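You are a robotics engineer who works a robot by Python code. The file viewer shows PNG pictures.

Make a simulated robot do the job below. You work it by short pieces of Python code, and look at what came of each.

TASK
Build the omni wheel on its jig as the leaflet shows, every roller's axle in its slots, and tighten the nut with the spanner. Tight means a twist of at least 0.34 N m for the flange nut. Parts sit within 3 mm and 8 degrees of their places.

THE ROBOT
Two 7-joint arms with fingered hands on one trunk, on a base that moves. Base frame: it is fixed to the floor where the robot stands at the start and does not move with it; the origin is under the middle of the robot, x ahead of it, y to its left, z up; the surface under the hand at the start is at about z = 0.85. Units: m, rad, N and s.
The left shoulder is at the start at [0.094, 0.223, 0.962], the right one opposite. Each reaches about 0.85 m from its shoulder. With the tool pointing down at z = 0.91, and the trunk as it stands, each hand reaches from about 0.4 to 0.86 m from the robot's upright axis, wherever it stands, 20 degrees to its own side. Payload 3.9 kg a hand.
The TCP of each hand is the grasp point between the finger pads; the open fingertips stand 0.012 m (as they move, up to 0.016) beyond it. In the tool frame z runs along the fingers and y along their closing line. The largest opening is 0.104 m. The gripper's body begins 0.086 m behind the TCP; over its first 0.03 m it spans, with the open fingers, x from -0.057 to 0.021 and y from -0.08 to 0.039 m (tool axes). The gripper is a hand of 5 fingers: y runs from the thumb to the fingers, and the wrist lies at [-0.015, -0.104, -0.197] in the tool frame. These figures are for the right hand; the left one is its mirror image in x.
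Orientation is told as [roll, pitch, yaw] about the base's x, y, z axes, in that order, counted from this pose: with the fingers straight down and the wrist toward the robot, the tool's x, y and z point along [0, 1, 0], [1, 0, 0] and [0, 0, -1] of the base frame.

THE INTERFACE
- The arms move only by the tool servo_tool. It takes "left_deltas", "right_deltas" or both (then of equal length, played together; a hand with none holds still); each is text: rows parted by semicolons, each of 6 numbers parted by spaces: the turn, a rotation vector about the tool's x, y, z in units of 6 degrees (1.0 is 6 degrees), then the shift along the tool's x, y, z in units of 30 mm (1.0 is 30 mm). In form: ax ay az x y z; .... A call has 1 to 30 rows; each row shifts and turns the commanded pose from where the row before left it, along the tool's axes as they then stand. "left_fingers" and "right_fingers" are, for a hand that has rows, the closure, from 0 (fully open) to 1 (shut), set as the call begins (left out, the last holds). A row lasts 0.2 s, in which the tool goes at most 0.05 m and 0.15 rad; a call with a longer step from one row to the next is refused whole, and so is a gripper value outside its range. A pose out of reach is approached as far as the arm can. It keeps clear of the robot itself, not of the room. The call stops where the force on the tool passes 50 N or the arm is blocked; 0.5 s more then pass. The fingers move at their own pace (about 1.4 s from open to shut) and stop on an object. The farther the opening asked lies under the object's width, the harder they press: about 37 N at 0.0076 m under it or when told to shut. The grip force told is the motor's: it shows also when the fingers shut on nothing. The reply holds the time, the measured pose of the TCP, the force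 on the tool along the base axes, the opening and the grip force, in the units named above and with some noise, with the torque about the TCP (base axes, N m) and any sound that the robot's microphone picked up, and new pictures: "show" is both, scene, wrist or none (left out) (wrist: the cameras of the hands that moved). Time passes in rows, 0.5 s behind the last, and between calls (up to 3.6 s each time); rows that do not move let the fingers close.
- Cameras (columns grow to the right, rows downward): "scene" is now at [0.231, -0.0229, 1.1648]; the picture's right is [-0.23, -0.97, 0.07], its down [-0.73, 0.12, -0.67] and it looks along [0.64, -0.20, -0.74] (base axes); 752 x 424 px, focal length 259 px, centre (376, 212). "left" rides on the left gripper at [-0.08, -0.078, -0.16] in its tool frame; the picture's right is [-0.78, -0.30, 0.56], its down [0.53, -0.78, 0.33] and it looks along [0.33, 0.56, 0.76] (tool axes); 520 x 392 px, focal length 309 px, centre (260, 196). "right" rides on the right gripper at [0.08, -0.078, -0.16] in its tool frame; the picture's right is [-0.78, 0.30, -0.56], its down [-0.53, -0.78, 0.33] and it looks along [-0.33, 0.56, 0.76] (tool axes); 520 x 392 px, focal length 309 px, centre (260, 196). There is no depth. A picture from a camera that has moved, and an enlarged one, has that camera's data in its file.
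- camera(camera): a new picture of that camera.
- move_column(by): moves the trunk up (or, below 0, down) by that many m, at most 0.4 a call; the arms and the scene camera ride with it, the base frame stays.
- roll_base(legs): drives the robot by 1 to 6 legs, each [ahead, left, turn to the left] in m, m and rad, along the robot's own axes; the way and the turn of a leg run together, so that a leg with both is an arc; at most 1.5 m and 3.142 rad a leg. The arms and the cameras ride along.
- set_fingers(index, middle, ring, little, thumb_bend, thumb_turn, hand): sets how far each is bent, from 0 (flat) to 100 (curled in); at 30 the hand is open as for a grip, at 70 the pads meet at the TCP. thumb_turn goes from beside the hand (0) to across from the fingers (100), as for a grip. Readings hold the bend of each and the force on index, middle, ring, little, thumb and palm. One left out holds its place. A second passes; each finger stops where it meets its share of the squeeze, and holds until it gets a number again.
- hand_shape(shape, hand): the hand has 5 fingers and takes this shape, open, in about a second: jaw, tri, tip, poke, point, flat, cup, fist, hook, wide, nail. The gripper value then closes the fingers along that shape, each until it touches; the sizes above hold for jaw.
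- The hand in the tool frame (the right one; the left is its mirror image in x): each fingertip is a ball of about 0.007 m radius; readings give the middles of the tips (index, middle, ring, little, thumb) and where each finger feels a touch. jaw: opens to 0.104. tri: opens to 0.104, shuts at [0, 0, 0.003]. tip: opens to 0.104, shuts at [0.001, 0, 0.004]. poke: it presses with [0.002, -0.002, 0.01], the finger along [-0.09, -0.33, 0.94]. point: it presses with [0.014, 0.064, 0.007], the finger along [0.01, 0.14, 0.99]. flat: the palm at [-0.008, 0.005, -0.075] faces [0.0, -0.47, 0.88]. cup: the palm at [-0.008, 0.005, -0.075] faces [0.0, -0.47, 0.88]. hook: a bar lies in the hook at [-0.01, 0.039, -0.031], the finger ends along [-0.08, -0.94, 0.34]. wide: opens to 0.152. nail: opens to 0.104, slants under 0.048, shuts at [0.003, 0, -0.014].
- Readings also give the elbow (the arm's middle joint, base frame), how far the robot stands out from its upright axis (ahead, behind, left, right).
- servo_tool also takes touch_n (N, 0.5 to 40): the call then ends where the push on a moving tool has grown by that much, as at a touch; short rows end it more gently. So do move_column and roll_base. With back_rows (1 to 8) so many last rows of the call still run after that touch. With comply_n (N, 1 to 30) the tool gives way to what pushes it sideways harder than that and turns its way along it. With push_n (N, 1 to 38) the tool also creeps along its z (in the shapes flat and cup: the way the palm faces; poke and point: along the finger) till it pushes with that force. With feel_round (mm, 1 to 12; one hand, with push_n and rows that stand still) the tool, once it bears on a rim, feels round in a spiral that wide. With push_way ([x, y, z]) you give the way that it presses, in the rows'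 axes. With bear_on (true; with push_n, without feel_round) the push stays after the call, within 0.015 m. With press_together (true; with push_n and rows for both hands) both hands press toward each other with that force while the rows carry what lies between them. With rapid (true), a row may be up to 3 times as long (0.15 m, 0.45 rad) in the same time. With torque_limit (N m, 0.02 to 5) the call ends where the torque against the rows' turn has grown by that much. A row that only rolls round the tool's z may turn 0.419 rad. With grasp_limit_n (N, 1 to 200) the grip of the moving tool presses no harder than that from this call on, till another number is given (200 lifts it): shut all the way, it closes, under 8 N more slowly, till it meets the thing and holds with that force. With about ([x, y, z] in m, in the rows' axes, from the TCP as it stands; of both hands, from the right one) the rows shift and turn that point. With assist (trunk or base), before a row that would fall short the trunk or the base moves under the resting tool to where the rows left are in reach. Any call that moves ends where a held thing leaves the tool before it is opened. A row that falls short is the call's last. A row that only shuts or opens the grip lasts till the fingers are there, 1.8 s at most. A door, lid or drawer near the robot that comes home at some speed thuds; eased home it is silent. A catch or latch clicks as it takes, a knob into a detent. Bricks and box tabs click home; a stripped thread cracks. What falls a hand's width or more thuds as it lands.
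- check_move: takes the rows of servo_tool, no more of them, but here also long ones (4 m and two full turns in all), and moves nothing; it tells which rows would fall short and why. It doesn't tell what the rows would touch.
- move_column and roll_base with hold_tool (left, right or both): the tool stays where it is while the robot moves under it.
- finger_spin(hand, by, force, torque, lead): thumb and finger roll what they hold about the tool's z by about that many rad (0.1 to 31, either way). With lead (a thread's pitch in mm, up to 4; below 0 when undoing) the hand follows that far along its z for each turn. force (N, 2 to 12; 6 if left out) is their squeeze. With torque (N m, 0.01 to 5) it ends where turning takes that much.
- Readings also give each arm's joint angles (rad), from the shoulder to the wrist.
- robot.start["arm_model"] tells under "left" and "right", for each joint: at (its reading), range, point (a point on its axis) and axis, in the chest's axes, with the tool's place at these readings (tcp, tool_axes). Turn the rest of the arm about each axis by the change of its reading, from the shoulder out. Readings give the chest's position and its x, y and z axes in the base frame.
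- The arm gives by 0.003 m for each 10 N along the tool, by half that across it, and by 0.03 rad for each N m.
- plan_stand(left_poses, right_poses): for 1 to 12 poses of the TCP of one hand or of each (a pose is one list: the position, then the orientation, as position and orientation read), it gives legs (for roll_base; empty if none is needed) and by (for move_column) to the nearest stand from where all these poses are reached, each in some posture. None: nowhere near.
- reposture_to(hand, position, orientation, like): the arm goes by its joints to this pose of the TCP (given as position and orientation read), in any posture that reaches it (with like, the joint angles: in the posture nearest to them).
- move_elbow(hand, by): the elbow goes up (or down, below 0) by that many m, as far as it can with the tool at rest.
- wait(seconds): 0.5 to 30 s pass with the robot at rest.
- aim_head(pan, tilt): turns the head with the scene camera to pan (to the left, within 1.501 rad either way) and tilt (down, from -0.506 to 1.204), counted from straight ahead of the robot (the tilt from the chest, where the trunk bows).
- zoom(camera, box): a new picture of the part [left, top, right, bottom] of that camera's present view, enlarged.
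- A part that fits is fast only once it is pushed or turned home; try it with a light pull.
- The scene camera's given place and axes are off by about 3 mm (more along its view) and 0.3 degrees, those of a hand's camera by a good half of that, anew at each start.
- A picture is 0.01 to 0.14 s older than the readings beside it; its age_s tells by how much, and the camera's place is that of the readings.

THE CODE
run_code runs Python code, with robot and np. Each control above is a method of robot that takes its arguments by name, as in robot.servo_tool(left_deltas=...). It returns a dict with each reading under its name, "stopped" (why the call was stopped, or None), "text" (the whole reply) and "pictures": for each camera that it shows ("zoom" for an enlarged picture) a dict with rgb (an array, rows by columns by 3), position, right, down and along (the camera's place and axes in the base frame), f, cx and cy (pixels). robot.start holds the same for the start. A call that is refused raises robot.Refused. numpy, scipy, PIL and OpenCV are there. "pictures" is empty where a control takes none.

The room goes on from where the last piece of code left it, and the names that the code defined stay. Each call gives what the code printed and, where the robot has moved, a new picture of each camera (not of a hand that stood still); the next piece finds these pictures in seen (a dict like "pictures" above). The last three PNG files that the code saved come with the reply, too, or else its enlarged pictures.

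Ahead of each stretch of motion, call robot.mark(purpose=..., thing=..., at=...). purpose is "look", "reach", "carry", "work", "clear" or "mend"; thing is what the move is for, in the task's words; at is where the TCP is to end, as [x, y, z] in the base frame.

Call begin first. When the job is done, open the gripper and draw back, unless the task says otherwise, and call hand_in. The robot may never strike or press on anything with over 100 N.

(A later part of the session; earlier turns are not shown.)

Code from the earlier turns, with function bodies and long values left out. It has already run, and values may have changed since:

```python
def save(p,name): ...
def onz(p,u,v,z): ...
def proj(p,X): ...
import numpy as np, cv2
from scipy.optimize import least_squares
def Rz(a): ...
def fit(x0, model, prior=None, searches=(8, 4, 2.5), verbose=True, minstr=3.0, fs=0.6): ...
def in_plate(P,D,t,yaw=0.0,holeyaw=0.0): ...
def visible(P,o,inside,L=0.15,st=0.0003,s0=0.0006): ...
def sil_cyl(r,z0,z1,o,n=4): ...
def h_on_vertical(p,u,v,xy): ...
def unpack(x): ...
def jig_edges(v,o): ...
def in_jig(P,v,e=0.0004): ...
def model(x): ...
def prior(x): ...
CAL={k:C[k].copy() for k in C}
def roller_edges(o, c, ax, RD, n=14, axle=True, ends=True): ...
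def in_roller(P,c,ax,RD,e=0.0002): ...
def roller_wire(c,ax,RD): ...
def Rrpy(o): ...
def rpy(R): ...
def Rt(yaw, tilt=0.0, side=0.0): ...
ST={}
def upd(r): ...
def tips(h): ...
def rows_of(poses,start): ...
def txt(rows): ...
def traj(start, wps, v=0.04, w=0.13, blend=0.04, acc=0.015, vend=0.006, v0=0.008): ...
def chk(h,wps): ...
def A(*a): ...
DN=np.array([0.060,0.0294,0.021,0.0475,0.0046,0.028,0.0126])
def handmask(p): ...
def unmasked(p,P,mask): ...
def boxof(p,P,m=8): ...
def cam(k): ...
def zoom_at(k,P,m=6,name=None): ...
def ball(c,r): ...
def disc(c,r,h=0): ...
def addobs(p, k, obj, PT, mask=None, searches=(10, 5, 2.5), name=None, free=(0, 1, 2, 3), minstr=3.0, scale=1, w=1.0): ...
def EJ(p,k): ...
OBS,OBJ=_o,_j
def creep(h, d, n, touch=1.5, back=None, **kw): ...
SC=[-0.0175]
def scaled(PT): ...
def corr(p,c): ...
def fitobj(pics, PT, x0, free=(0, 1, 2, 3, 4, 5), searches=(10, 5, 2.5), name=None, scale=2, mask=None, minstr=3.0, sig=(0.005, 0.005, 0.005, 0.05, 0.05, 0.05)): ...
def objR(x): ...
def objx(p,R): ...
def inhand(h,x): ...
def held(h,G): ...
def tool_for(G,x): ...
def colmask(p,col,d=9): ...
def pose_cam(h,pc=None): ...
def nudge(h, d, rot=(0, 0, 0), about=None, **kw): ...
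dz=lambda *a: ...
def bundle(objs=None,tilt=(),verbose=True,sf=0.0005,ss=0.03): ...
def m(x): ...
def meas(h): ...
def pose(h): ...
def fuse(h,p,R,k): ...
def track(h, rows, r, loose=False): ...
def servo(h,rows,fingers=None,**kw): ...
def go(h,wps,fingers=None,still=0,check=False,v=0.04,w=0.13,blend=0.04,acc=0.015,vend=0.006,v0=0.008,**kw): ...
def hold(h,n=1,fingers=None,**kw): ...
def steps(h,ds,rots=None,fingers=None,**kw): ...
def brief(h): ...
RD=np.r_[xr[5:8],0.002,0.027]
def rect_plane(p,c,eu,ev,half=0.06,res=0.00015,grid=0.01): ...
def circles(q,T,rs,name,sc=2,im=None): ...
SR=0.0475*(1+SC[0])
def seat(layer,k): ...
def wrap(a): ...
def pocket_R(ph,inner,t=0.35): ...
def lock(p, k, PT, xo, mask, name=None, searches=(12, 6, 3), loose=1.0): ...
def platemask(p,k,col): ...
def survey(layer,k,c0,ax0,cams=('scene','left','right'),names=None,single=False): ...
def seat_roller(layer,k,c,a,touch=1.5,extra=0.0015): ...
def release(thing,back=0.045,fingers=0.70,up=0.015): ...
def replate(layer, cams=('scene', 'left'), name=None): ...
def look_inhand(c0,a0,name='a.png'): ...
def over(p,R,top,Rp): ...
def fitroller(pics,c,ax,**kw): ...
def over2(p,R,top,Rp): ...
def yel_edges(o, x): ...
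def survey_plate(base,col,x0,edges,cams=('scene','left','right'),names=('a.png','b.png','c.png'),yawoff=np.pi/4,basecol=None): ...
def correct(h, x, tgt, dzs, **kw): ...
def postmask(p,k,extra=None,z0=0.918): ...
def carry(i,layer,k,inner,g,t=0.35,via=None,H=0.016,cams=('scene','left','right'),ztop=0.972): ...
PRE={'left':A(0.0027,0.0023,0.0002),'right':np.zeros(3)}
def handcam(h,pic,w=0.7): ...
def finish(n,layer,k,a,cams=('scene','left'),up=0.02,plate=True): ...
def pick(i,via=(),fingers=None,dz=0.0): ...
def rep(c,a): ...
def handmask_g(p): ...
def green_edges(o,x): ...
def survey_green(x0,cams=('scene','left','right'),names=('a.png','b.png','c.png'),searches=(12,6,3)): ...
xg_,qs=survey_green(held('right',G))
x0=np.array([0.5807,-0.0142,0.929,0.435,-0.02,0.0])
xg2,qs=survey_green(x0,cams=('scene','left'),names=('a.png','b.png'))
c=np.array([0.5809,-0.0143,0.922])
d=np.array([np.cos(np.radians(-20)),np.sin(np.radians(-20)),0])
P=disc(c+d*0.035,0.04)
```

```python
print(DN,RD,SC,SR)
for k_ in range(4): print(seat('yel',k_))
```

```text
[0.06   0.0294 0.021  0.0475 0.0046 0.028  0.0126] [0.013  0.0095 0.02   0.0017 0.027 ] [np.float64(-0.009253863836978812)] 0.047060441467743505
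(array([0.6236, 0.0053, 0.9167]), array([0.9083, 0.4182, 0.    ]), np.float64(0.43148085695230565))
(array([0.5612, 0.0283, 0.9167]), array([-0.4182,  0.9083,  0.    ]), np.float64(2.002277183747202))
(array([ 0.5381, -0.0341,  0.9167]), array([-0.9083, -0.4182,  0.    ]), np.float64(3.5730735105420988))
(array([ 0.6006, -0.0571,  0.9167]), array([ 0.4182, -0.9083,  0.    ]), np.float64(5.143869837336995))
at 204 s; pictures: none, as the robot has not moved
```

```python
xg3,qs=survey_green(xg2,cams=('scene','left','right'),names=('a.png','b.png','c.png'),searches=(6,3))
Rg3=objR(xg3)
Dg=DN*(1+SC[0])
def ins_green(P):
    L=(P-xg3[:3])@Rg3
    return in_plate(L,Dg,0.0078)
Bq=OBJ['yel']
def ins_yel(P):
    L=(P-Bq[:3])@Rz(Bq[3])[:3,:3] if Rz(Bq[3]).shape[0]==3 else None
    return in_plate(L,Dg,0.0168)
RDs=RD*(1+SC[0])
res={}
for k_ in range(4):
    c0,rad,ph=seat('yel',k_);ax=A(-rad[1],rad[0],0)
    keep=[]
    for (q,_) in qs:
        PT=roller_edges(q['position'],c0,ax,RDs,n=24,axle=False)
        vis=visible(PT[0],q['position'],lambda P:ins_green(P)|ins_yel(P))
        vis&=unmasked(q,PT[0],handmask_g(q))
        keep.append(vis)
    def model(x):
        out=[]
        for (q,_),vis in zip(qs,keep):
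            PT=roller_edges(q['position'],c0,ax,RDs,n=24,axle=False)
            out.append((q,PT[0][vis]+ax*x[0]+rad*x[1]+A(0,0,x[2]),PT[1][vis]))
        return out
    x,me=fit(np.zeros(3),model,lambda x:x/0.003,(8,4,2.5))
    res[k_]=x
    # green wall bottom edges along this axis
    Lw=[A(0.047,s_*Dg[2],-0.0078) for s_ in (-1,1)]
    Rk_=Rg3@Rz(k_*np.pi/2)
    W=[(xg3[:3]+Rk_@l-c0) for l in Lw]
    print(k_,'axial(ccw+) %.2f rad %.2f z %.2f'%tuple(x*1000),' ends %.2f %.2f'%((x[0]-RDs[2])*1000,(x[0]+RDs[2])*1000),' walls %.2f %.2f'%(W[0]@ax*1000,W[1]@ax*1000),' wall z %.2f %.2f'%(W[0][2]*1000,W[1][2]*1000))
```

```text
lock scene n 52 med 0.34 plate seen off by mm [0.36 0.05 0.03]
  lock left n 52 med 0.24 plate seen off by mm [ 0.35 -0.06  0.3 ]
  lock right n 14 med 0.18 plate seen off by mm [-0.59 -0.96 -0.41]
fit [(214, 220, 0.3)]
  scene  dx -1.09 dy 0.05  z 0.9311  yaw 0.26  tilt -2.41 -2.63
fit [(204, 208, 0.28)]
  left   dx -0.98 dy -0.35  z 0.9306  yaw 0.18  tilt -2.83 -2.51
fit [(201, 215, 0.13)]
  right  dx -1.00 dy -0.10  z 0.9307  yaw 0.31  tilt -2.25 -2.65
fit [(213, 220, 0.44), (204, 208, 0.4), (206, 214, 0.25)]
  all    dx -1.01 dy 0.02  z 0.9309  yaw 0.19  tilt -2.60 -2.54
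fit [(28, 28, 0.09), (48, 48, 0.24), (42, 44, 0.23)]
0 axial(ccw+) 0.14 rad 0.06 z -0.08  ends -19.67 19.96  walls -20.61 20.93  wall z 8.64 6.15
fit [(55, 55, 0.48), (59, 59, 0.49), (64, 64, 0.68)]
1 axial(ccw+) 0.30 rad 0.01 z -0.15  ends -19.52 20.11  walls -19.94 21.67  wall z 4.04 3.16
fit [(62, 62, 0.64), (3, 4, 0.72), (61, 61, 0.33)]
2 axial(ccw+) 0.50 rad 0.57 z 0.06  ends -19.31 20.32  walls -20.56 20.97  wall z 4.18 6.67
fit [(23, 23, 0.16), (24, 24, 0.15), (17, 18, 0.08)]
3 axial(ccw+) 0.74 rad -0.50 z -0.08  ends -19.08 20.55  walls -21.42 20.18  wall z 8.78 9.66
at 204 s; pictures: a.png, b.png, c.png
```

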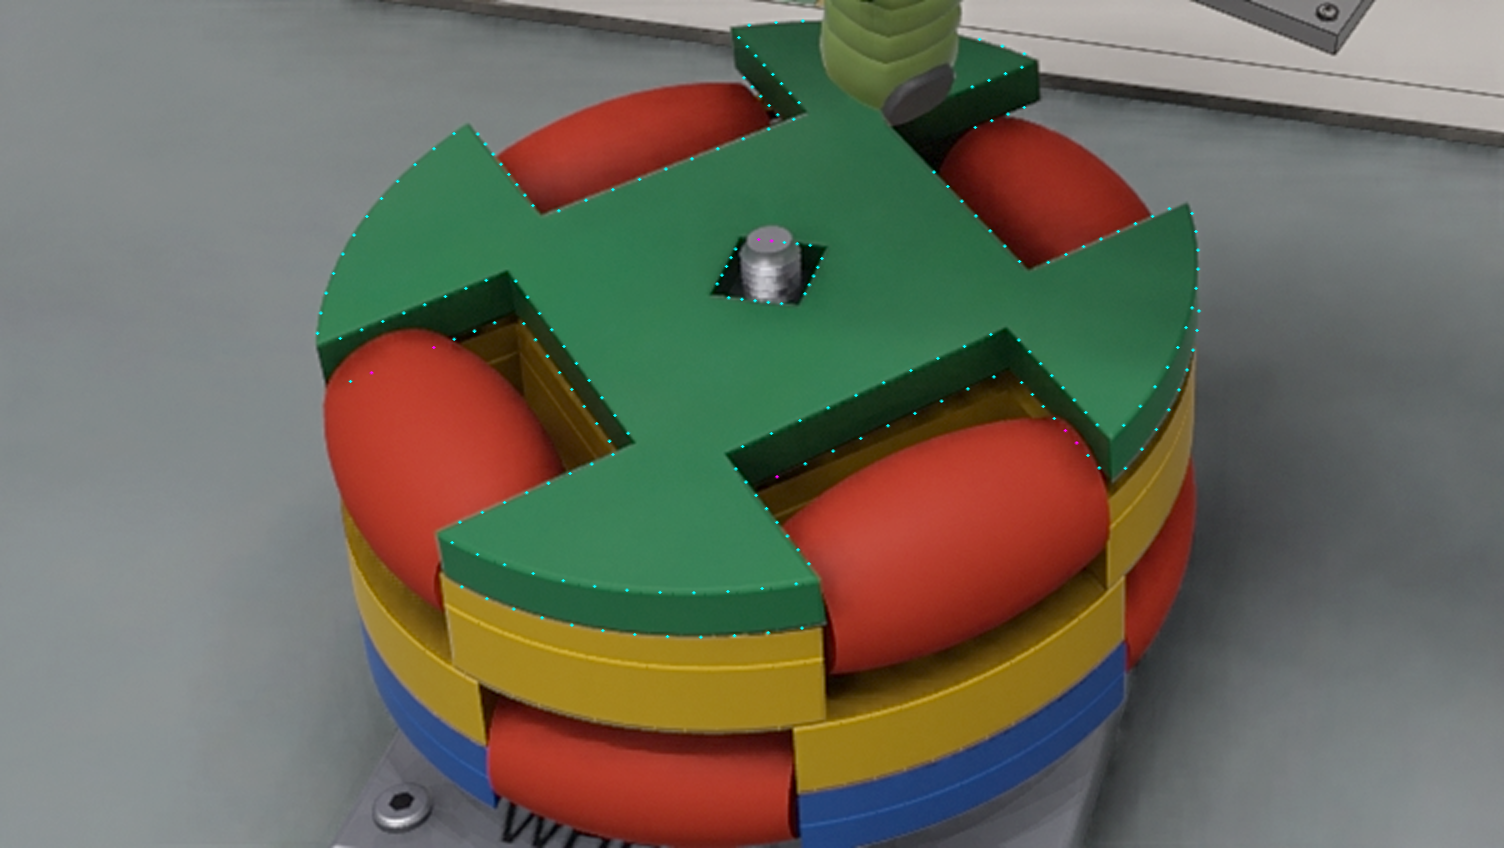

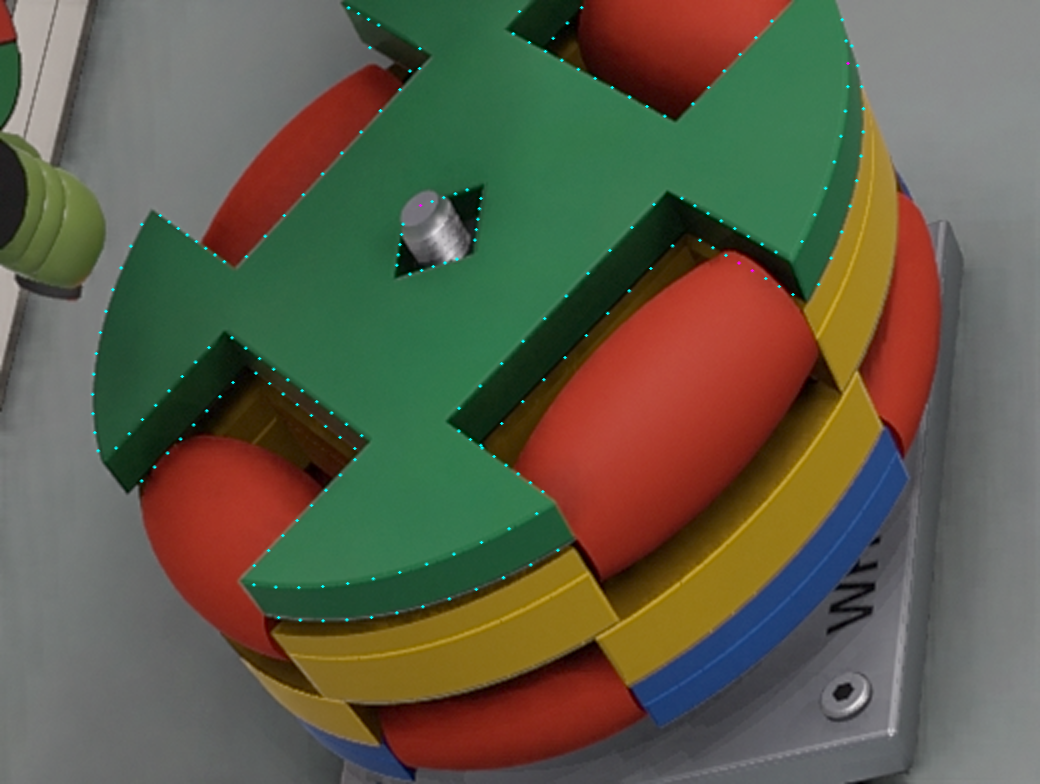

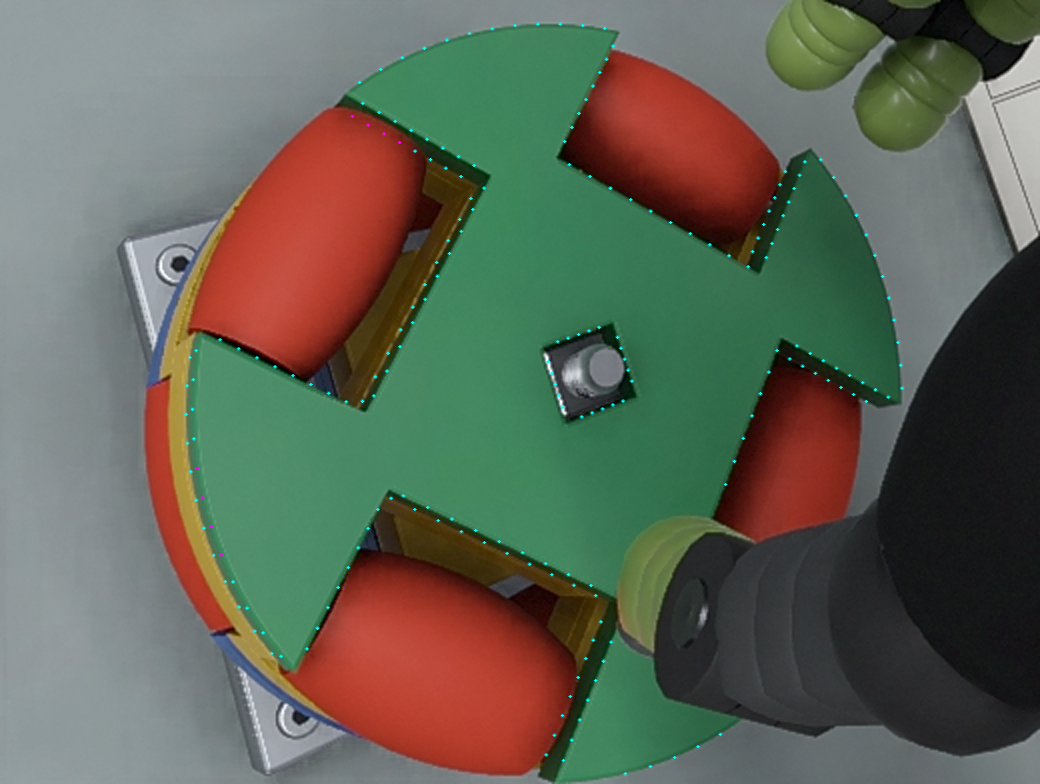

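```python
print(tips('right'))
c0,rad,ph=seat('yel',3);ax=A(-rad[1],rad[0],0)
Bc=OBJ['yel'][:3]
th=np.array(tips('right'))[4]
p_,R_=pose('right')[:2]
print(p_,rpy(R_),th)
Rn=Rt(0.432)
def thumb_at(radial,axial,z):
    b=Bc+rad*radial+ax*axial;b[2]=z
    return b-Rn@th
W=[(thumb_at(0.040,0.005,0.965),Rn),(thumb_at(0.040,0.007,0.943),Rn)]
print(W[0][0],W[1][0]);print(chk('right',W))
```

```text
[[ 0.6144  0.0104  0.9802]
 [ 0.6217 -0.0047  0.9811]
 [ 0.5911 -0.038   1.0411]
 [ 0.5959 -0.0486  1.0484]
 [ 0.5496 -0.0296  0.985 ]]
[ 0.5843 -0.0131  0.9866] [0.0105 0.0546 0.4391] [ 0.5496 -0.0296  0.985 ]
[ 0.8591 -0.5354  1.95  ] [ 0.8609 -0.5346  1.928 ]
right hand would fall short: row 1, 2 (row 1: the arm is stretched; short by 0.9 m and 0.052 rad; no clear posture reaches the last pose from here; with assist the robot looks for a place from which the rows are in reach)
right fingertips at the last pose, as now bent (base frame): [[0.894, -0.513, 1.923], [0.901, -0.529, 1.923], [0.867, -0.563, 1.981], [0.871, -0.573, 1.988], [0.828, -0.554, 1.924]]
{'stopped': None, 'text': 'right hand would fall short: row 1, 2 (row 1: the arm is stretched; short by 0.9 m and 0.052 rad; no clear posture reaches the last pose from here; with assist the robot looks for a place from which the rows are in reach)\nright fingertips at the last pose, as now bent (base frame): [[0.894, -0.513, 1.923], [0.901, -0.529, 1.923], [0.867, -0.563, 1.981], [0.871, -0.573, 1.988], [0.828, -0.554, 1.924]]', 'right hand would fall short': 'row 1, 2 (row 1: the arm is stretched; short by 0.9 m and 0.052 rad; no clear posture reaches the last pose from here; with assist the robot looks for a place from which the rows are in reach)', 'right fingertips at the last pose, as now bent (base frame)': [[0.894, -0.513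, 1.923], [0.901, -0.529, 1.923], [0.867, -0.563, 1.981], [0.871, -0.573, 1.988], [0.828, -0.554, 1.924]], 'pictures': {}}
at 204 s; pictures: scene
```

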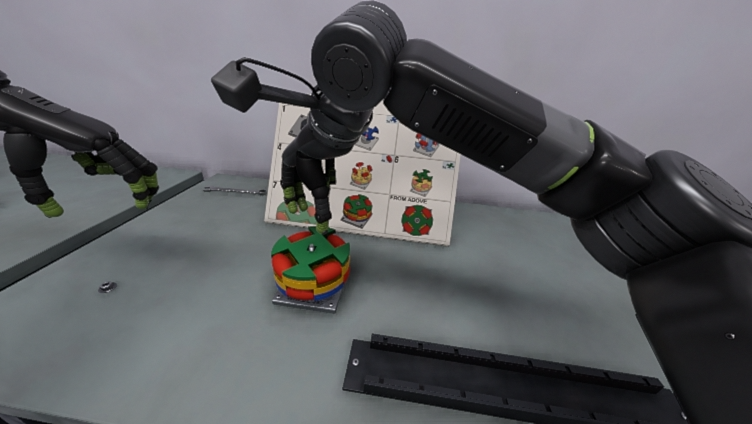

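```python
th=R_.T@(np.array(tips('right'))[4]-p_);print(th, ST['right'].keys() if isinstance(ST['right'],dict) else ST['right'])
Rn=Rrpy([0.01,0.054,0.435])
W=[(thumb_at(0.040,0.005,0.965),Rn),(thumb_at(0.040,0.007,0.943),Rn)]
print(W[0][0],W[1][0]);chk('right',W)
```

```text
Traceback (most recent call last):
  File "code95", line 1, in <module>
    th=R_.T@(np.array(tips('right'))[4]-p_);print(th, ST['right'].keys() if isinstance(ST['right'],dict) else ST['right'])
                                                                                       ~~^^^^^^^^^
KeyError: 'right'
at 204 s; pictures: none, as the robot has not moved
```

```python
print(th,[k for k in ST])
Rn=Rrpy([0.01,0.054,0.435])
W=[(thumb_at(0.040,0.005,0.965),Rn),(thumb_at(0.040,0.007,0.943),Rn)]
print(W[0][0],W[1][0]);chk('right',W)
```

```text
[-0.0002 -0.0382  0.0037] ['stopped', 'text', 'time', 'left_position', 'left_orientation', 'left_contact_force', 'left_torque', 'left_gripper_width', 'left_gripper_force', 'left_shape', 'left_bend', 'left_finger forces', 'left_fingertips', 'left_joint angles', 'left_elbow', 'right_position', 'right_orientation', 'right_contact_force', 'right_torque', 'right_gripper_width', 'right_gripper_force', 'right_shape', 'right_bend', 'right_finger forces', 'right_fingertips', 'right_joint angles', 'right_elbow', 'trunk travel left (down, up)', 'robot x, y, heading', 'stands out', 'chest position', 'chest axes', 'head pan, tilt', "left joints allow a turn about the tool's z of", 'left_touch', 'stopped in row 10 (left hand)', 'left_mean force', 'right_mean force', 'stopped in row 20 (left hand)', "right joints allow a turn about the tool's z of", 'right_touch', 'stopped in row 10 (right hand)', 'stopped in row 9 (right hand)', 'stopped in row 5 (right hand)', 'stopped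 in row 6 (right hand)', 'stopped in row 11 (right hand)', 'stopped in row 8 (right hand)', 'stopped in row 7 (right hand)']
[ 0.6369 -0.0323  0.9666] [ 0.6387 -0.0315  0.9446]
every row is in reach
right fingertips at the last pose, as now bent (base frame): [[0.669, -0.007, 0.939], [0.677, -0.024, 0.939], [0.646, -0.057, 1.0], [0.65, -0.067, 1.007], [0.604, -0.048, 0.944]]
at 204 s; pictures: scene
```

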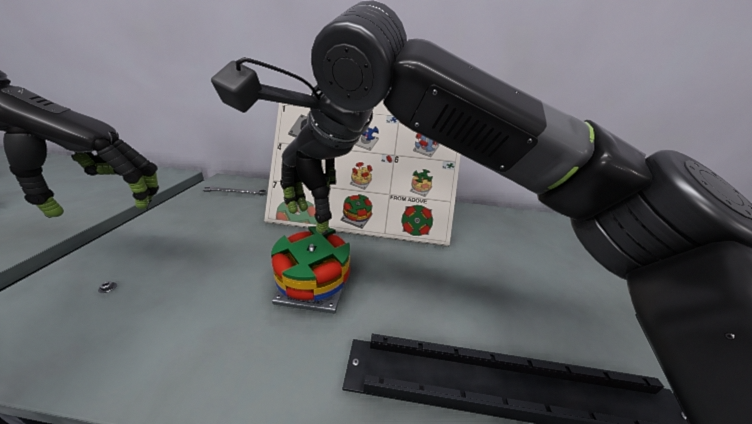

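```python
robot.mark(purpose='mend',thing='green plate',at=[0.647,-0.028,0.939])
r=go('right',W,blend=0.015)
print(np.array(tips('right'))[4], Bc+rad*0.040+ax*0.007)
b=np.array(tips('right'))[4]-Bc;print('radial %.1f axial %.1f z %.4f'%(b@rad*1000,b@ax*1000,tips('right')[4][2]))
p1=zoom_at('scene',disc(c0+A(0,0,0.01),0.04),3,'a.png')
p3=zoom_at('left',disc(c0+A(0,0,0.01),0.04),3,'c.png')
```

```text
right t 205.9 pos [ 0.639  -0.033   0.9445] ori [0.008 0.053 0.437] F [-0.2 -0.4  0.1] T [-0.01 -0.02 -0.02] w 0.0611 gf 0.1 ff [0.1 0.  0.  0.  0.  0. ] stop None
    rows 5 read off mm [ 0.3 -1.5 -0.1] deg [-0.08 -0.1   0.12]
[ 0.604  -0.0481  0.943 ] [ 0.604  -0.0478  0.9197]
radial 40.3 axial 6.9 z 0.9430
at 206 s; pictures: scene, right, a.png, c.png
```

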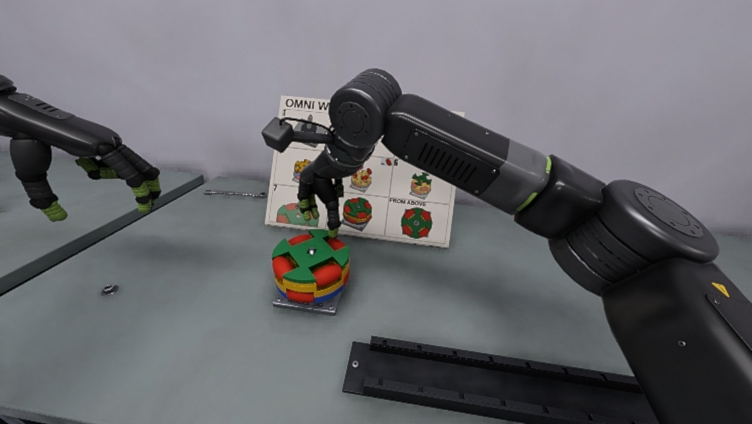

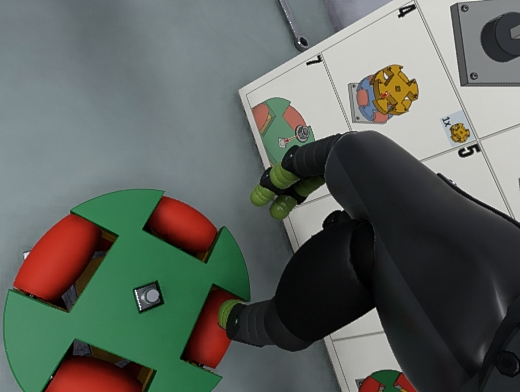

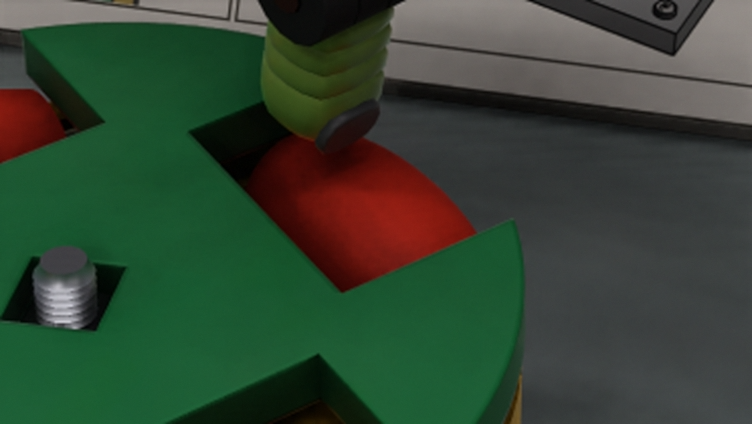

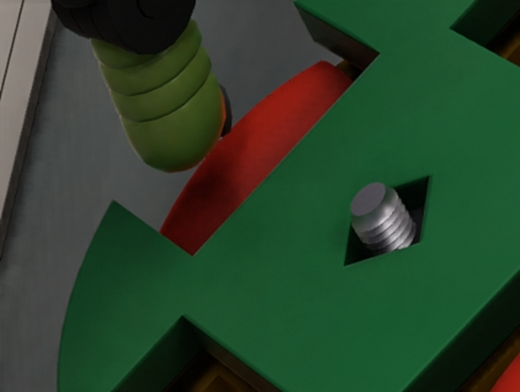

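```python
ds=[A(0,0,-0.0025),A(0,0,-0.002)+ax*0.001,A(0,0,-0.0015)+ax*0.002]+[ax*0.0015]*2+[ax*0.001]*4
r=steps('right',ds,touch_n=3)
print(r['text'][:1500])
b=np.array(tips('right'))[4]-Bc;print('radial %.1f axial %.1f z %.4f'%(b@rad*1000,b@ax*1000,tips('right')[4][2]))
xg4,qs=survey_green(np.array([0.5806,-0.0142,0.9285,0.435,-0.01,-0.01]),cams=('scene','left'),names=('a.png','b.png'),searches=(16,8,3))
```

```text
right t 208.0 pos [ 0.649  -0.0281  0.9393] ori [0.009 0.053 0.437] F [0.  0.6 0.4] T [-0.01  0.03  0.01] w 0.0611 gf 0.1 ff [0.  0.  0.  0.  0.1 0.1] stop None
time: 208.0
left_position: [0.6212, 0.2515, 1.0009]
left_orientation: [-0.004, 0.002, -1.347]
left_contact_force: [0.6, -0.9, -0.7]
left_torque: [0.04, -0.01, -0.01]
left_gripper_width: 0.0724
left_gripper_force: 0.1
left_shape: tri
left_bend: [42.0, 43.0, 95.0, 96.0, 43.0, 99.0]
left_finger forces: [0.0, 0.0, 0.0, 0.1, 0.0, 0.0]
left_fingertips: [[-0.0084, 0.0429, 0.0042], [0.0084, 0.0435, 0.0024], [0.025, -0.0071, -0.0556], [0.0356, -0.0079, -0.0624], [-0.0005, -0.0446, 0.0025]]
left_joint angles: [1.997, 0.56, -0.787, 0.916, 1.676, -1.915, -0.817]
left_elbow: [0.3762, 0.3848, 1.0103]
right_position: [0.649, -0.0281, 0.9393]
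right_orientation: [0.009, 0.053, 0.437]
right_contact_force: [0.0, 0.6, 0.4]
right_torque: [-0.01, 0.03, 0.01]
right_gripper_width: 0.0611
right_gripper_force: 0.1
right_shape: tri
right_bend: [46.0, 46.0, 95.0, 96.0, 47.0, 100.0]
right_finger forces: [0.0, 0.0, 0.0, 0.0, 0.1, 0.1]
right_fingertips: [[0.0084, 0.0376, 0.0045], [-0.0083, 0.0377, 0.0034], [-0.0249, -0.0074, -0.0544], [-0.0364, -0.0079, -0.0618], [-0.0002, -0.0382, 0.0037]]
right_joint angles: [2.155, 0.349, -1.426, 1.304, 1.466, -1.358, 0.555]
right_elbow: [0.3964, -0.316, 1.0503]
right joints allow a turn about the tool's z of: [1.745, -1.222]
trunk travel left (down, up): [-0.099, 0.292]
robot x, y, heading: [0.0019, 0.0001, 0.001]
stands out: [0.72, 0.445, 0.463, 0.388]
chest position: [0.06, 0.0011, 0.9724]
chest axes: [[0.9538, -0.0002, -0.3006], [0.0, 1.0, -0.0008], [0.3006, 0.0008,
radial 40.5 axial 17.1 z 0.9371
  lock scene n 43 med 0.39 plate seen off by mm [-0.03 -0.05  0.56]
  lock left n 36 med 0.33 plate seen off by mm [0.26 0.22 0.59]
fit [(207, 223, 0.24)]
  scene  dx 0.67 dy 0.09  z 0.9268  yaw 0.05  tilt -0.08 -0.29
fit [(202, 212, 0.31)]
  left   dx 0.03 dy -0.76  z 0.9268  yaw -0.19  tilt -0.29 -0.10
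fit [(210, 223, 0.34), (206, 215, 0.35)]
  all    dx -0.07 dy 0.05  z 0.9274  yaw -0.12  tilt -0.17 -0.05
at 208 s; pictures: scene, right, a.png, b.png
```

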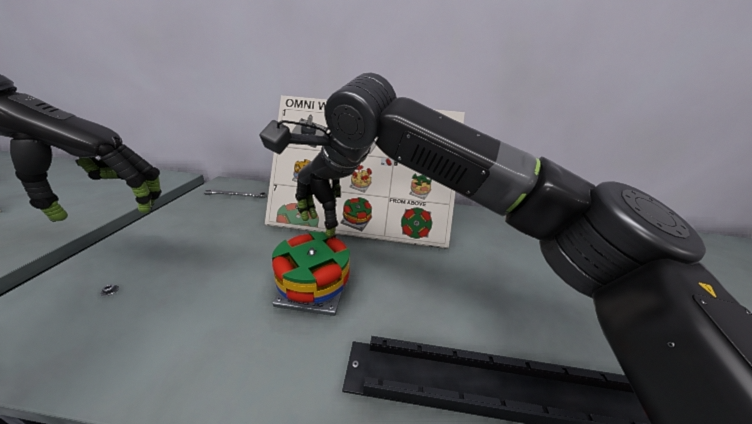

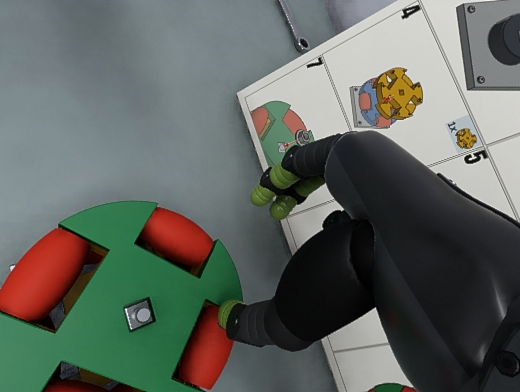

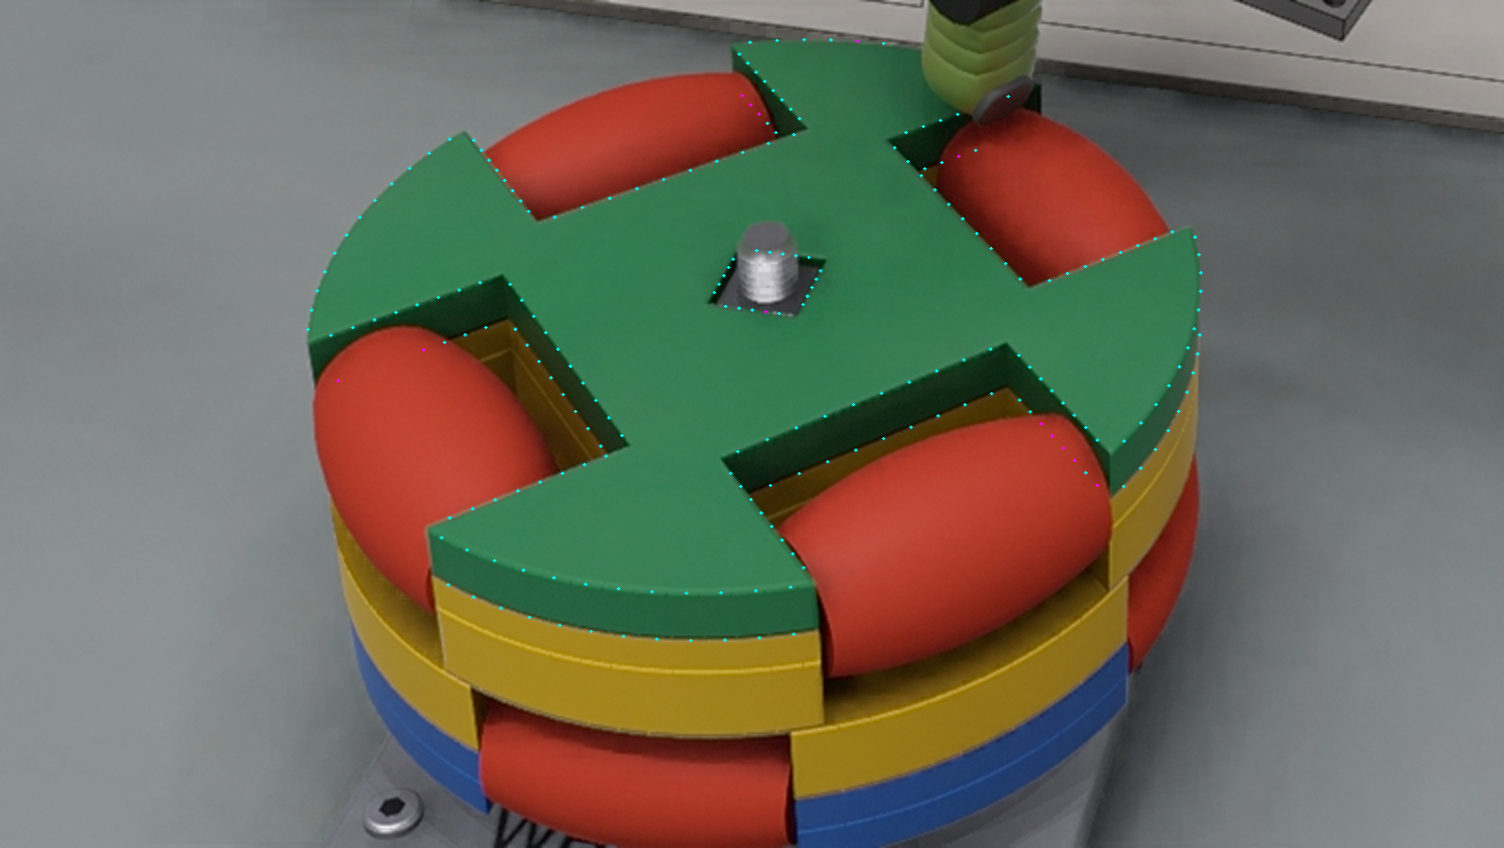

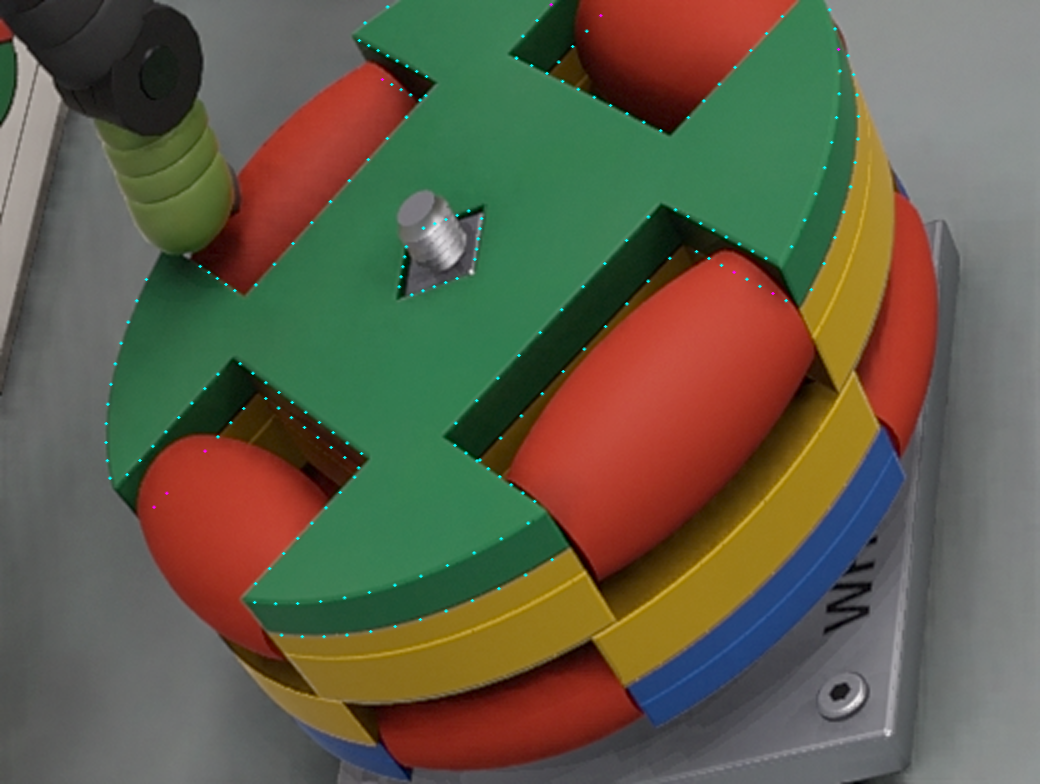

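```python
OBJ['green']=xg4
N0=A(0.6266,0.302,0.853)
pn_s=zoom_at('scene',ball(N0,0.02),3,'a.png')
pn_l=zoom_at('left',ball(N0,0.02),3,'b.png')
pl=cam('left');save(pl,'c.png')
print(pn_s['f'],pn_l['f'],pn_l['position'],pn_s['position'],PRE)
```

```text
4137.2 2239.9 [0.5282 0.308  1.1612] [ 0.2451 -0.0213  1.1911] {'left': array([0.0027, 0.0023, 0.0002]), 'right': array([0., 0., 0.])}
at 208 s; pictures: a.png, b.png, c.png
```

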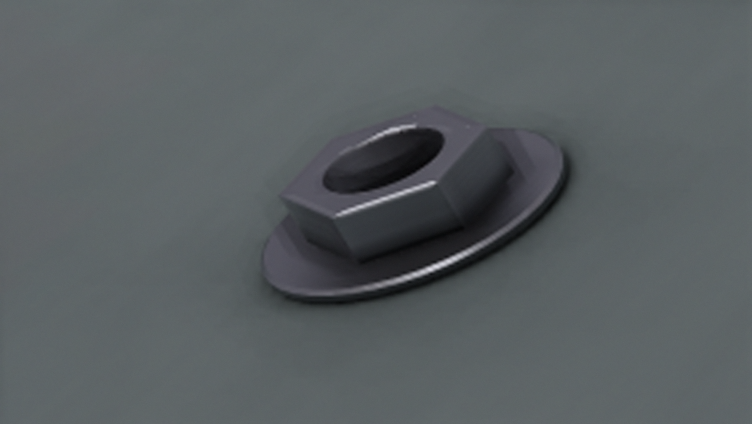

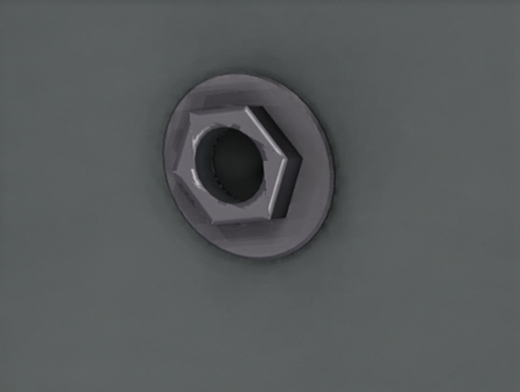

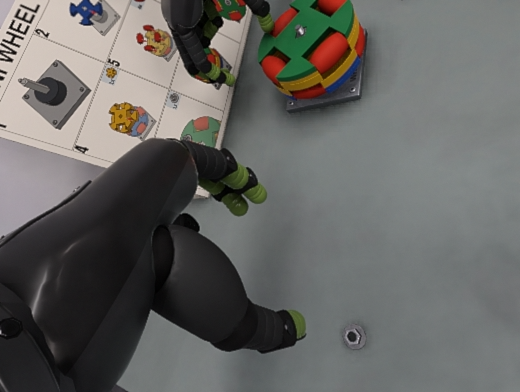

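```python
qs_=corr(pn_s,CAL['scene']);ql_=corr(handcam('left',pn_l),CAL['left'])
top_s=[(280,197),(333,217),(437,182),(488,128),(437,107)]
bot_s=[(358,262),(462,226),(512,172)]
top_l=[(246,107),(286,157),(270,218),(211,222),(173,174),(190,113)]
bot_l=[(263,107),(303,157),(286,218)]
for q,T_ in ((qs_,top_s),(ql_,top_l)):
    Pp=np.array([onz(q,u,0.857) for u in T_]);print(Pp,Pp.mean(0))
def nut_pts(x):
    cx,cy,yaw,af,h,t,rf=x[:7]
    an=yaw+np.pi/6+np.arange(6)*np.pi/3
    H=np.c_[cx+af/np.sqrt(3)*np.cos(an),cy+af/np.sqrt(3)*np.sin(an)]
    return np.c_[H,np.full(6,0.8502+h)],np.c_[H,np.full(6,0.8502+t)]
def near(Q,uv): 
    return np.concatenate([Q[np.argmin(np.linalg.norm(Q-np.array(u),axis=1))]-np.array(u) for u in uv])
for nm,q,T_,B_ in (('scene',qs_,top_s,bot_s),('left',ql_,top_l,bot_l)):
    c_=np.array([onz(q,u,0.857) for u in T_]);c_=(c_[0]+c_[3])/2
    best=None
    for y0 in np.arange(0,1.0,0.25):
        def res(x):
            a,b=nut_pts([x[0],x[1],x[2],x[3],x[4],0.0013,0.01])
            return np.r_[near(proj(q,a),T_),near(proj(q,b),B_)]
        s_=least_squares(res,[c_[0],c_[1],y0,0.013,0.0068],x_scale=[1e-3,1e-3,.1,1e-3,1e-3])
        if best is None or s_.cost<best.cost:best=s_
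    print(nm,best.x,np.degrees(best.x[2])%60,np.sqrt(2*best.cost/len(best.fun)))
print([onz(ql_,u,0.8515) for u in [(232,74),(268,258),(165,150),(333,185)]])
```

```text
Traceback (most recent call last):
  File "code100", line 7, in <module>
    Pp=np.array([onz(q,u,0.857) for u in T_]);print(Pp,Pp.mean(0))
                 ~~~^^^^^^^^^^^
TypeError: onz() missing 1 required positional argument: 'z'
at 208 s; pictures: none, as the robot has not moved
```

```python
for nm,q,T_,B_ in (('scene',qs_,top_s,bot_s),('left',ql_,top_l,bot_l)):
    c_=np.array([onz(q,*u,0.857) for u in T_]);c_=(c_[0]+c_[3])/2
    best=None
    def nut_pts(x):
        cx,cy,yaw,af,h,t,rf=x[:7]
        an=yaw+np.pi/6+np.arange(6)*np.pi/3
        H=np.c_[cx+af/np.sqrt(3)*np.cos(an),cy+af/np.sqrt(3)*np.sin(an)]
        return np.c_[H,np.full(6,0.8502+h)],np.c_[H,np.full(6,0.8502+t)]
    def near(Q,uv): 
        return np.concatenate([Q[np.argmin(np.linalg.norm(Q-np.array(u),axis=1))]-np.array(u) for u in uv])
    for y0 in np.arange(0,1.0,0.25):
        def res(x):
            a,b=nut_pts([x[0],x[1],x[2],x[3],x[4],0.0013,0.01])
            return np.r_[near(proj(q,a),T_),near(proj(q,b),B_)]
        s_=least_squares(res,[c_[0],c_[1],y0,0.013,0.0068],x_scale=[1e-3,1e-3,.1,1e-3,1e-3])
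        if best is None or s_.cost<best.cost:best=s_
    print(nm,best.x,np.degrees(best.x[2])%60,np.sqrt(2*best.cost/len(best.fun)))
print([onz(ql_,*u,0.8515) for u in [(232,74),(268,258),(165,150),(333,185)]])
```

```text
scene [0.6282 0.301  0.4807 0.0129 0.0072] 27.543791801402413 0.8441905426540571
left [0.6286 0.3001 0.4925 0.0127 0.0081] 28.21799175214604 1.0168713370184588
[array([0.6277, 0.2895, 0.8515]), array([0.6287, 0.3108, 0.8515]), array([0.6388, 0.297 , 0.8515]), array([0.6184, 0.3038, 0.8515])]
at 208 s; pictures: none, as the robot has not moved
```

```python
sc=corr(cam('scene'),CAL['scene'])
print('table edge',onz(sc,0,407,0.8502),onz(sc,70,423,0.8502))
print('divider',onz(sc,0,295,0.8502),onz(sc,205,182,0.8502))
print(ST['stands out'],ST['chest position'],ST['trunk travel left (down, up)'])
sp=[0.968,0.189,0.855,0,0,-0.25]
def tight(th,z=0.937,L=0.075): return [0.5804+L*np.cos(th),-0.0142+L*np.sin(th),z,0,0,th-np.pi/2]
r=robot.plan_stand(left_poses=[sp,[0.968,0.189,0.95,0,0,-0.25]]);print(r['text'])
r=robot.plan_stand(left_poses=[sp,tight(2.0),tight(1.4),tight(0.8)]);print(r['text'])
r=robot.plan_stand(left_poses=[tight(2.4),tight(2.0),tight(1.4),tight(0.8),tight(0.3)]);print(r['text'])
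r=chk('left',[(A(0.8,0.22,0.97),Rt(-0.25)),(A(0.968,0.189,0.90),Rt(-0.25)),(A(0.968,0.189,0.855),Rt(-0.25))])
ps_=zoom_at('scene',np.array([[0.94,0.09,0.85],[1.0,0.29,0.85],[0.95,0.2,0.88],[0.95,0.2,0.83]]),3,'a.png')
```

```text
table edge [0.4658 0.3123 0.8502] [0.4351 0.2344 0.8502]
divider [0.6439 0.4461 0.8502] [1.0653 0.2919 0.8502]
[0.72, 0.445, 0.463, 0.388] [0.06, 0.0011, 0.9724] [-0.099, 0.292]
legs: [[0.3, 0.075, 0.0], [0.0, 0.0, -0.262]]
by: 0.1
legs: [[0.225, 0.15, 0.0], [0.0, 0.0, -0.262]]
by: 0.0
legs: [[0.075, 0.0, 0.0]]
by: 0.0
left hand would fall short: row 1, 2, 3 (row 1: the arm is stretched; short by 0.022 m and 0.122 rad; no clear posture reaches the last pose from here; it does with the base 0.2 m ahead and 0.0 to the left; with assist the robot looks for a place from which the rows are in reach)
left fingertips at the last pose, as now bent (base frame): [[1.008, 0.171, 0.85], [1.013, 0.188, 0.851], [0.968, 0.215, 0.909], [0.97, 0.226, 0.916], [0.926, 0.2, 0.851]]
at 208 s; pictures: scene, a.png
```

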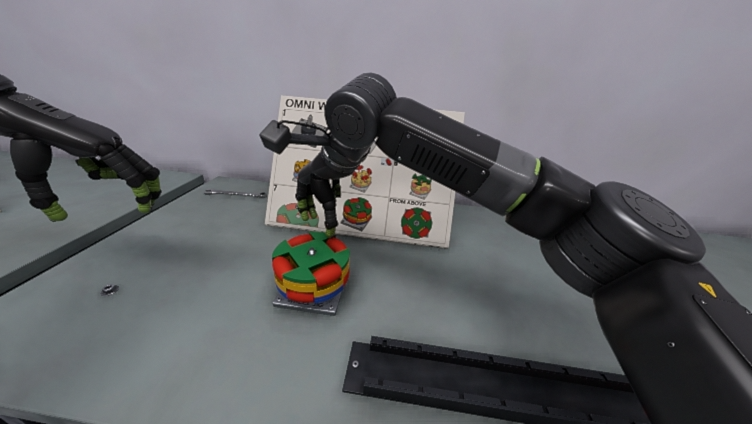

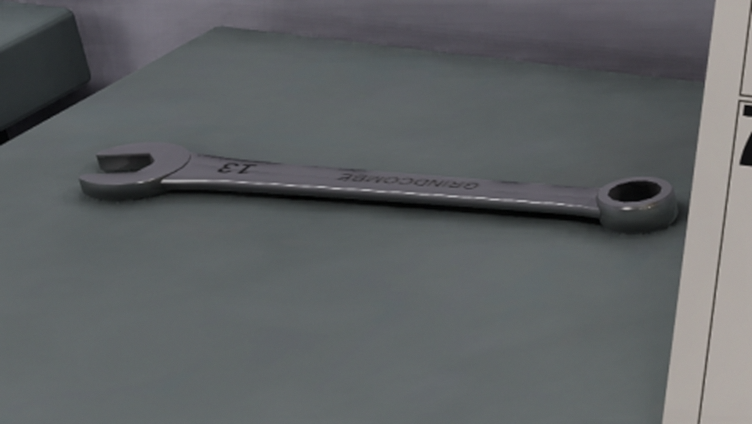

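```python
import dis,io,contextlib
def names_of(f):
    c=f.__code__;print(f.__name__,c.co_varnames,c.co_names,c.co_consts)
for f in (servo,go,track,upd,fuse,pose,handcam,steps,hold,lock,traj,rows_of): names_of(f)
s=io.StringIO()
with contextlib.redirect_stdout(s): dis.dis(servo);dis.dis(go)
print('\n'.join(l.strip()[:60] for l in s.getvalue().splitlines() if any(k in l for k in ('LOAD_GLOBAL','LOAD_FAST','STORE_FAST','CALL ','LOAD_ATTR','LOAD_CONST')))[:6000])
```

```text
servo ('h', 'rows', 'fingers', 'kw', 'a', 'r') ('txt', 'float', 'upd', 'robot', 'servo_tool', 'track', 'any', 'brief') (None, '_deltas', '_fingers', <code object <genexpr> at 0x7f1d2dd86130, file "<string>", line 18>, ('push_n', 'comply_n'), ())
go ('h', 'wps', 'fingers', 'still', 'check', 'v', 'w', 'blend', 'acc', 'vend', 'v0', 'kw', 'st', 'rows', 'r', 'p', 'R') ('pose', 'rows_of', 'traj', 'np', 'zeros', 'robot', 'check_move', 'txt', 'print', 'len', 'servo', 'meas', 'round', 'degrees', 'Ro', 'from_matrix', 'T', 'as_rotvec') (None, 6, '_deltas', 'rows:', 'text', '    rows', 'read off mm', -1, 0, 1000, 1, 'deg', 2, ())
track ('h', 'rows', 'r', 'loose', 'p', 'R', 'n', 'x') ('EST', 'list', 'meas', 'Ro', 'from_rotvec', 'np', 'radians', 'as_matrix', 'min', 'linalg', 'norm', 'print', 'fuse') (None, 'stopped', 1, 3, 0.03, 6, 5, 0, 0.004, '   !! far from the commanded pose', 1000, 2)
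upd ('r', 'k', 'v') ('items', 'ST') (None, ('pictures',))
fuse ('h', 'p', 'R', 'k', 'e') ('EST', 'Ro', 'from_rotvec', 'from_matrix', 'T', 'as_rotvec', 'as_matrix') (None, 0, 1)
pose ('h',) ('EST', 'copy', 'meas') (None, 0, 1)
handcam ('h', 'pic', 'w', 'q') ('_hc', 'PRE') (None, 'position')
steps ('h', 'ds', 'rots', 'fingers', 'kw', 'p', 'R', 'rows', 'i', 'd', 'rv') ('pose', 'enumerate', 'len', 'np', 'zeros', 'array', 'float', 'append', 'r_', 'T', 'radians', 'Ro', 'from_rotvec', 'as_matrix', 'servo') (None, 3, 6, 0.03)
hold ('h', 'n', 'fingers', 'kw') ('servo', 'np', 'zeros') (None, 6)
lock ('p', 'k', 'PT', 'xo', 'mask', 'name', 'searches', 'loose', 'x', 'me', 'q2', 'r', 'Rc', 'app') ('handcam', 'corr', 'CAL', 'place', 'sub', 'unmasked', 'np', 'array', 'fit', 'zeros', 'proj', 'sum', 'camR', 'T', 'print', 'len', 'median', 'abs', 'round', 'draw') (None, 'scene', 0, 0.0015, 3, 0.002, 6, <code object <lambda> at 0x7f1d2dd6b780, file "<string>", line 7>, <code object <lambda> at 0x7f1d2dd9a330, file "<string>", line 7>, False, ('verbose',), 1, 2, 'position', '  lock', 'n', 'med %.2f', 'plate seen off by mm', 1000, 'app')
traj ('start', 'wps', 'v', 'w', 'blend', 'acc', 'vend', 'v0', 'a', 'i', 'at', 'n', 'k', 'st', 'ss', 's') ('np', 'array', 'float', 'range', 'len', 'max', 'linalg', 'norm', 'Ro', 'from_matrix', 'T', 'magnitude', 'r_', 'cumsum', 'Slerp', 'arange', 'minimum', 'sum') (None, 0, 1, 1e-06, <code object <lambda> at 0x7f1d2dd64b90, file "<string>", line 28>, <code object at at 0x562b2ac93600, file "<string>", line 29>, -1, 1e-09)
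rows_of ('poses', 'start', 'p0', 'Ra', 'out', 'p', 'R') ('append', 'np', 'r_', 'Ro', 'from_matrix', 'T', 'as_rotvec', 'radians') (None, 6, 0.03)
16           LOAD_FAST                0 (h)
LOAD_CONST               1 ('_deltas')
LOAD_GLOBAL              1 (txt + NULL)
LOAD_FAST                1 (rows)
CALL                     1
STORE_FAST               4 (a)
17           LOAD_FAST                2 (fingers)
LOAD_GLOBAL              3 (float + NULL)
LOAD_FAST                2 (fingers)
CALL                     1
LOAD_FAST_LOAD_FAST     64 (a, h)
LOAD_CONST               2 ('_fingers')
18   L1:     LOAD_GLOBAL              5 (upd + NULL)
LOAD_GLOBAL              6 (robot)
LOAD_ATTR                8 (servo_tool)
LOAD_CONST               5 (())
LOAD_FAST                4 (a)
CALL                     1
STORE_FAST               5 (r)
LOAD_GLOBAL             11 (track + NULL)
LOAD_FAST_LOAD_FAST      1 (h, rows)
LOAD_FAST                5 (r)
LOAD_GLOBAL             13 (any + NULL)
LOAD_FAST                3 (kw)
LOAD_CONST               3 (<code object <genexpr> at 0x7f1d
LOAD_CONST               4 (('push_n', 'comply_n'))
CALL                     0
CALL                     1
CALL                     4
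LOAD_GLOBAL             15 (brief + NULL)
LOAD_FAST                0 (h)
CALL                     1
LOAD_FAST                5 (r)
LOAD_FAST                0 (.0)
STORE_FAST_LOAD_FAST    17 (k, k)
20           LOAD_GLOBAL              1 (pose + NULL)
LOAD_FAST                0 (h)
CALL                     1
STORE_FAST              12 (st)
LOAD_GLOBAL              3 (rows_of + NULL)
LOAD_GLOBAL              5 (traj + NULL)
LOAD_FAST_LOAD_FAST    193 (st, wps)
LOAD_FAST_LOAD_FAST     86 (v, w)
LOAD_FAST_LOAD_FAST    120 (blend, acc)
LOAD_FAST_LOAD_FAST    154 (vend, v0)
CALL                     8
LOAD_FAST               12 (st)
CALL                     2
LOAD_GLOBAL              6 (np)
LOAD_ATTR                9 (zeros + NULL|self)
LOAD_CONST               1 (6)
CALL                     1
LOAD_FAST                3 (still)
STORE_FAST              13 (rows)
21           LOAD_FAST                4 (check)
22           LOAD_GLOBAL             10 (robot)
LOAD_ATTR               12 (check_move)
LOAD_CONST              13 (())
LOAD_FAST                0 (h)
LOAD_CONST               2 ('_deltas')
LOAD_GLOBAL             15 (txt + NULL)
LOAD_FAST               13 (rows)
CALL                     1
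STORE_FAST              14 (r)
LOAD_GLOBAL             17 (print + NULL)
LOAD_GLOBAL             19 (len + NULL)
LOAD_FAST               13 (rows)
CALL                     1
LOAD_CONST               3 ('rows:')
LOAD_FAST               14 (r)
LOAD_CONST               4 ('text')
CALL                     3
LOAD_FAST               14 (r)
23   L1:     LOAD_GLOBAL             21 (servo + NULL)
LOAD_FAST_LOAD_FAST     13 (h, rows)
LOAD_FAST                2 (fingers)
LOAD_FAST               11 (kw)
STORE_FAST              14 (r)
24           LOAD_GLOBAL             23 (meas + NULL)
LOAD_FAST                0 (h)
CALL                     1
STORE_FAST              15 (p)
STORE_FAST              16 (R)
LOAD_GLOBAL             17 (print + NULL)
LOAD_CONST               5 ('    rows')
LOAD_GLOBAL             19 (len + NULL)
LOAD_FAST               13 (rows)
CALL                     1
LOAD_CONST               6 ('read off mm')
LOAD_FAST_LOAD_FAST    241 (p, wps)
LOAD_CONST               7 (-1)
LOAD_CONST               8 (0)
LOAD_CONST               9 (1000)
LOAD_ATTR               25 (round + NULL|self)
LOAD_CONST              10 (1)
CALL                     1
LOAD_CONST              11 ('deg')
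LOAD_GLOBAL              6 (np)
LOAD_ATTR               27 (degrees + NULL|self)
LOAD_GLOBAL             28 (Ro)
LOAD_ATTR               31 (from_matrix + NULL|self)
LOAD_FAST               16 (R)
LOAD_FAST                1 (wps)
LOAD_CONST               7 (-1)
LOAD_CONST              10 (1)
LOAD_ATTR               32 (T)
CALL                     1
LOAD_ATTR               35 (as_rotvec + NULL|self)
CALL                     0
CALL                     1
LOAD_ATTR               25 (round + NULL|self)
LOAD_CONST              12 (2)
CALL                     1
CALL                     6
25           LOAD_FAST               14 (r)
at 208 s; pictures: none, as the robot has not moved
```

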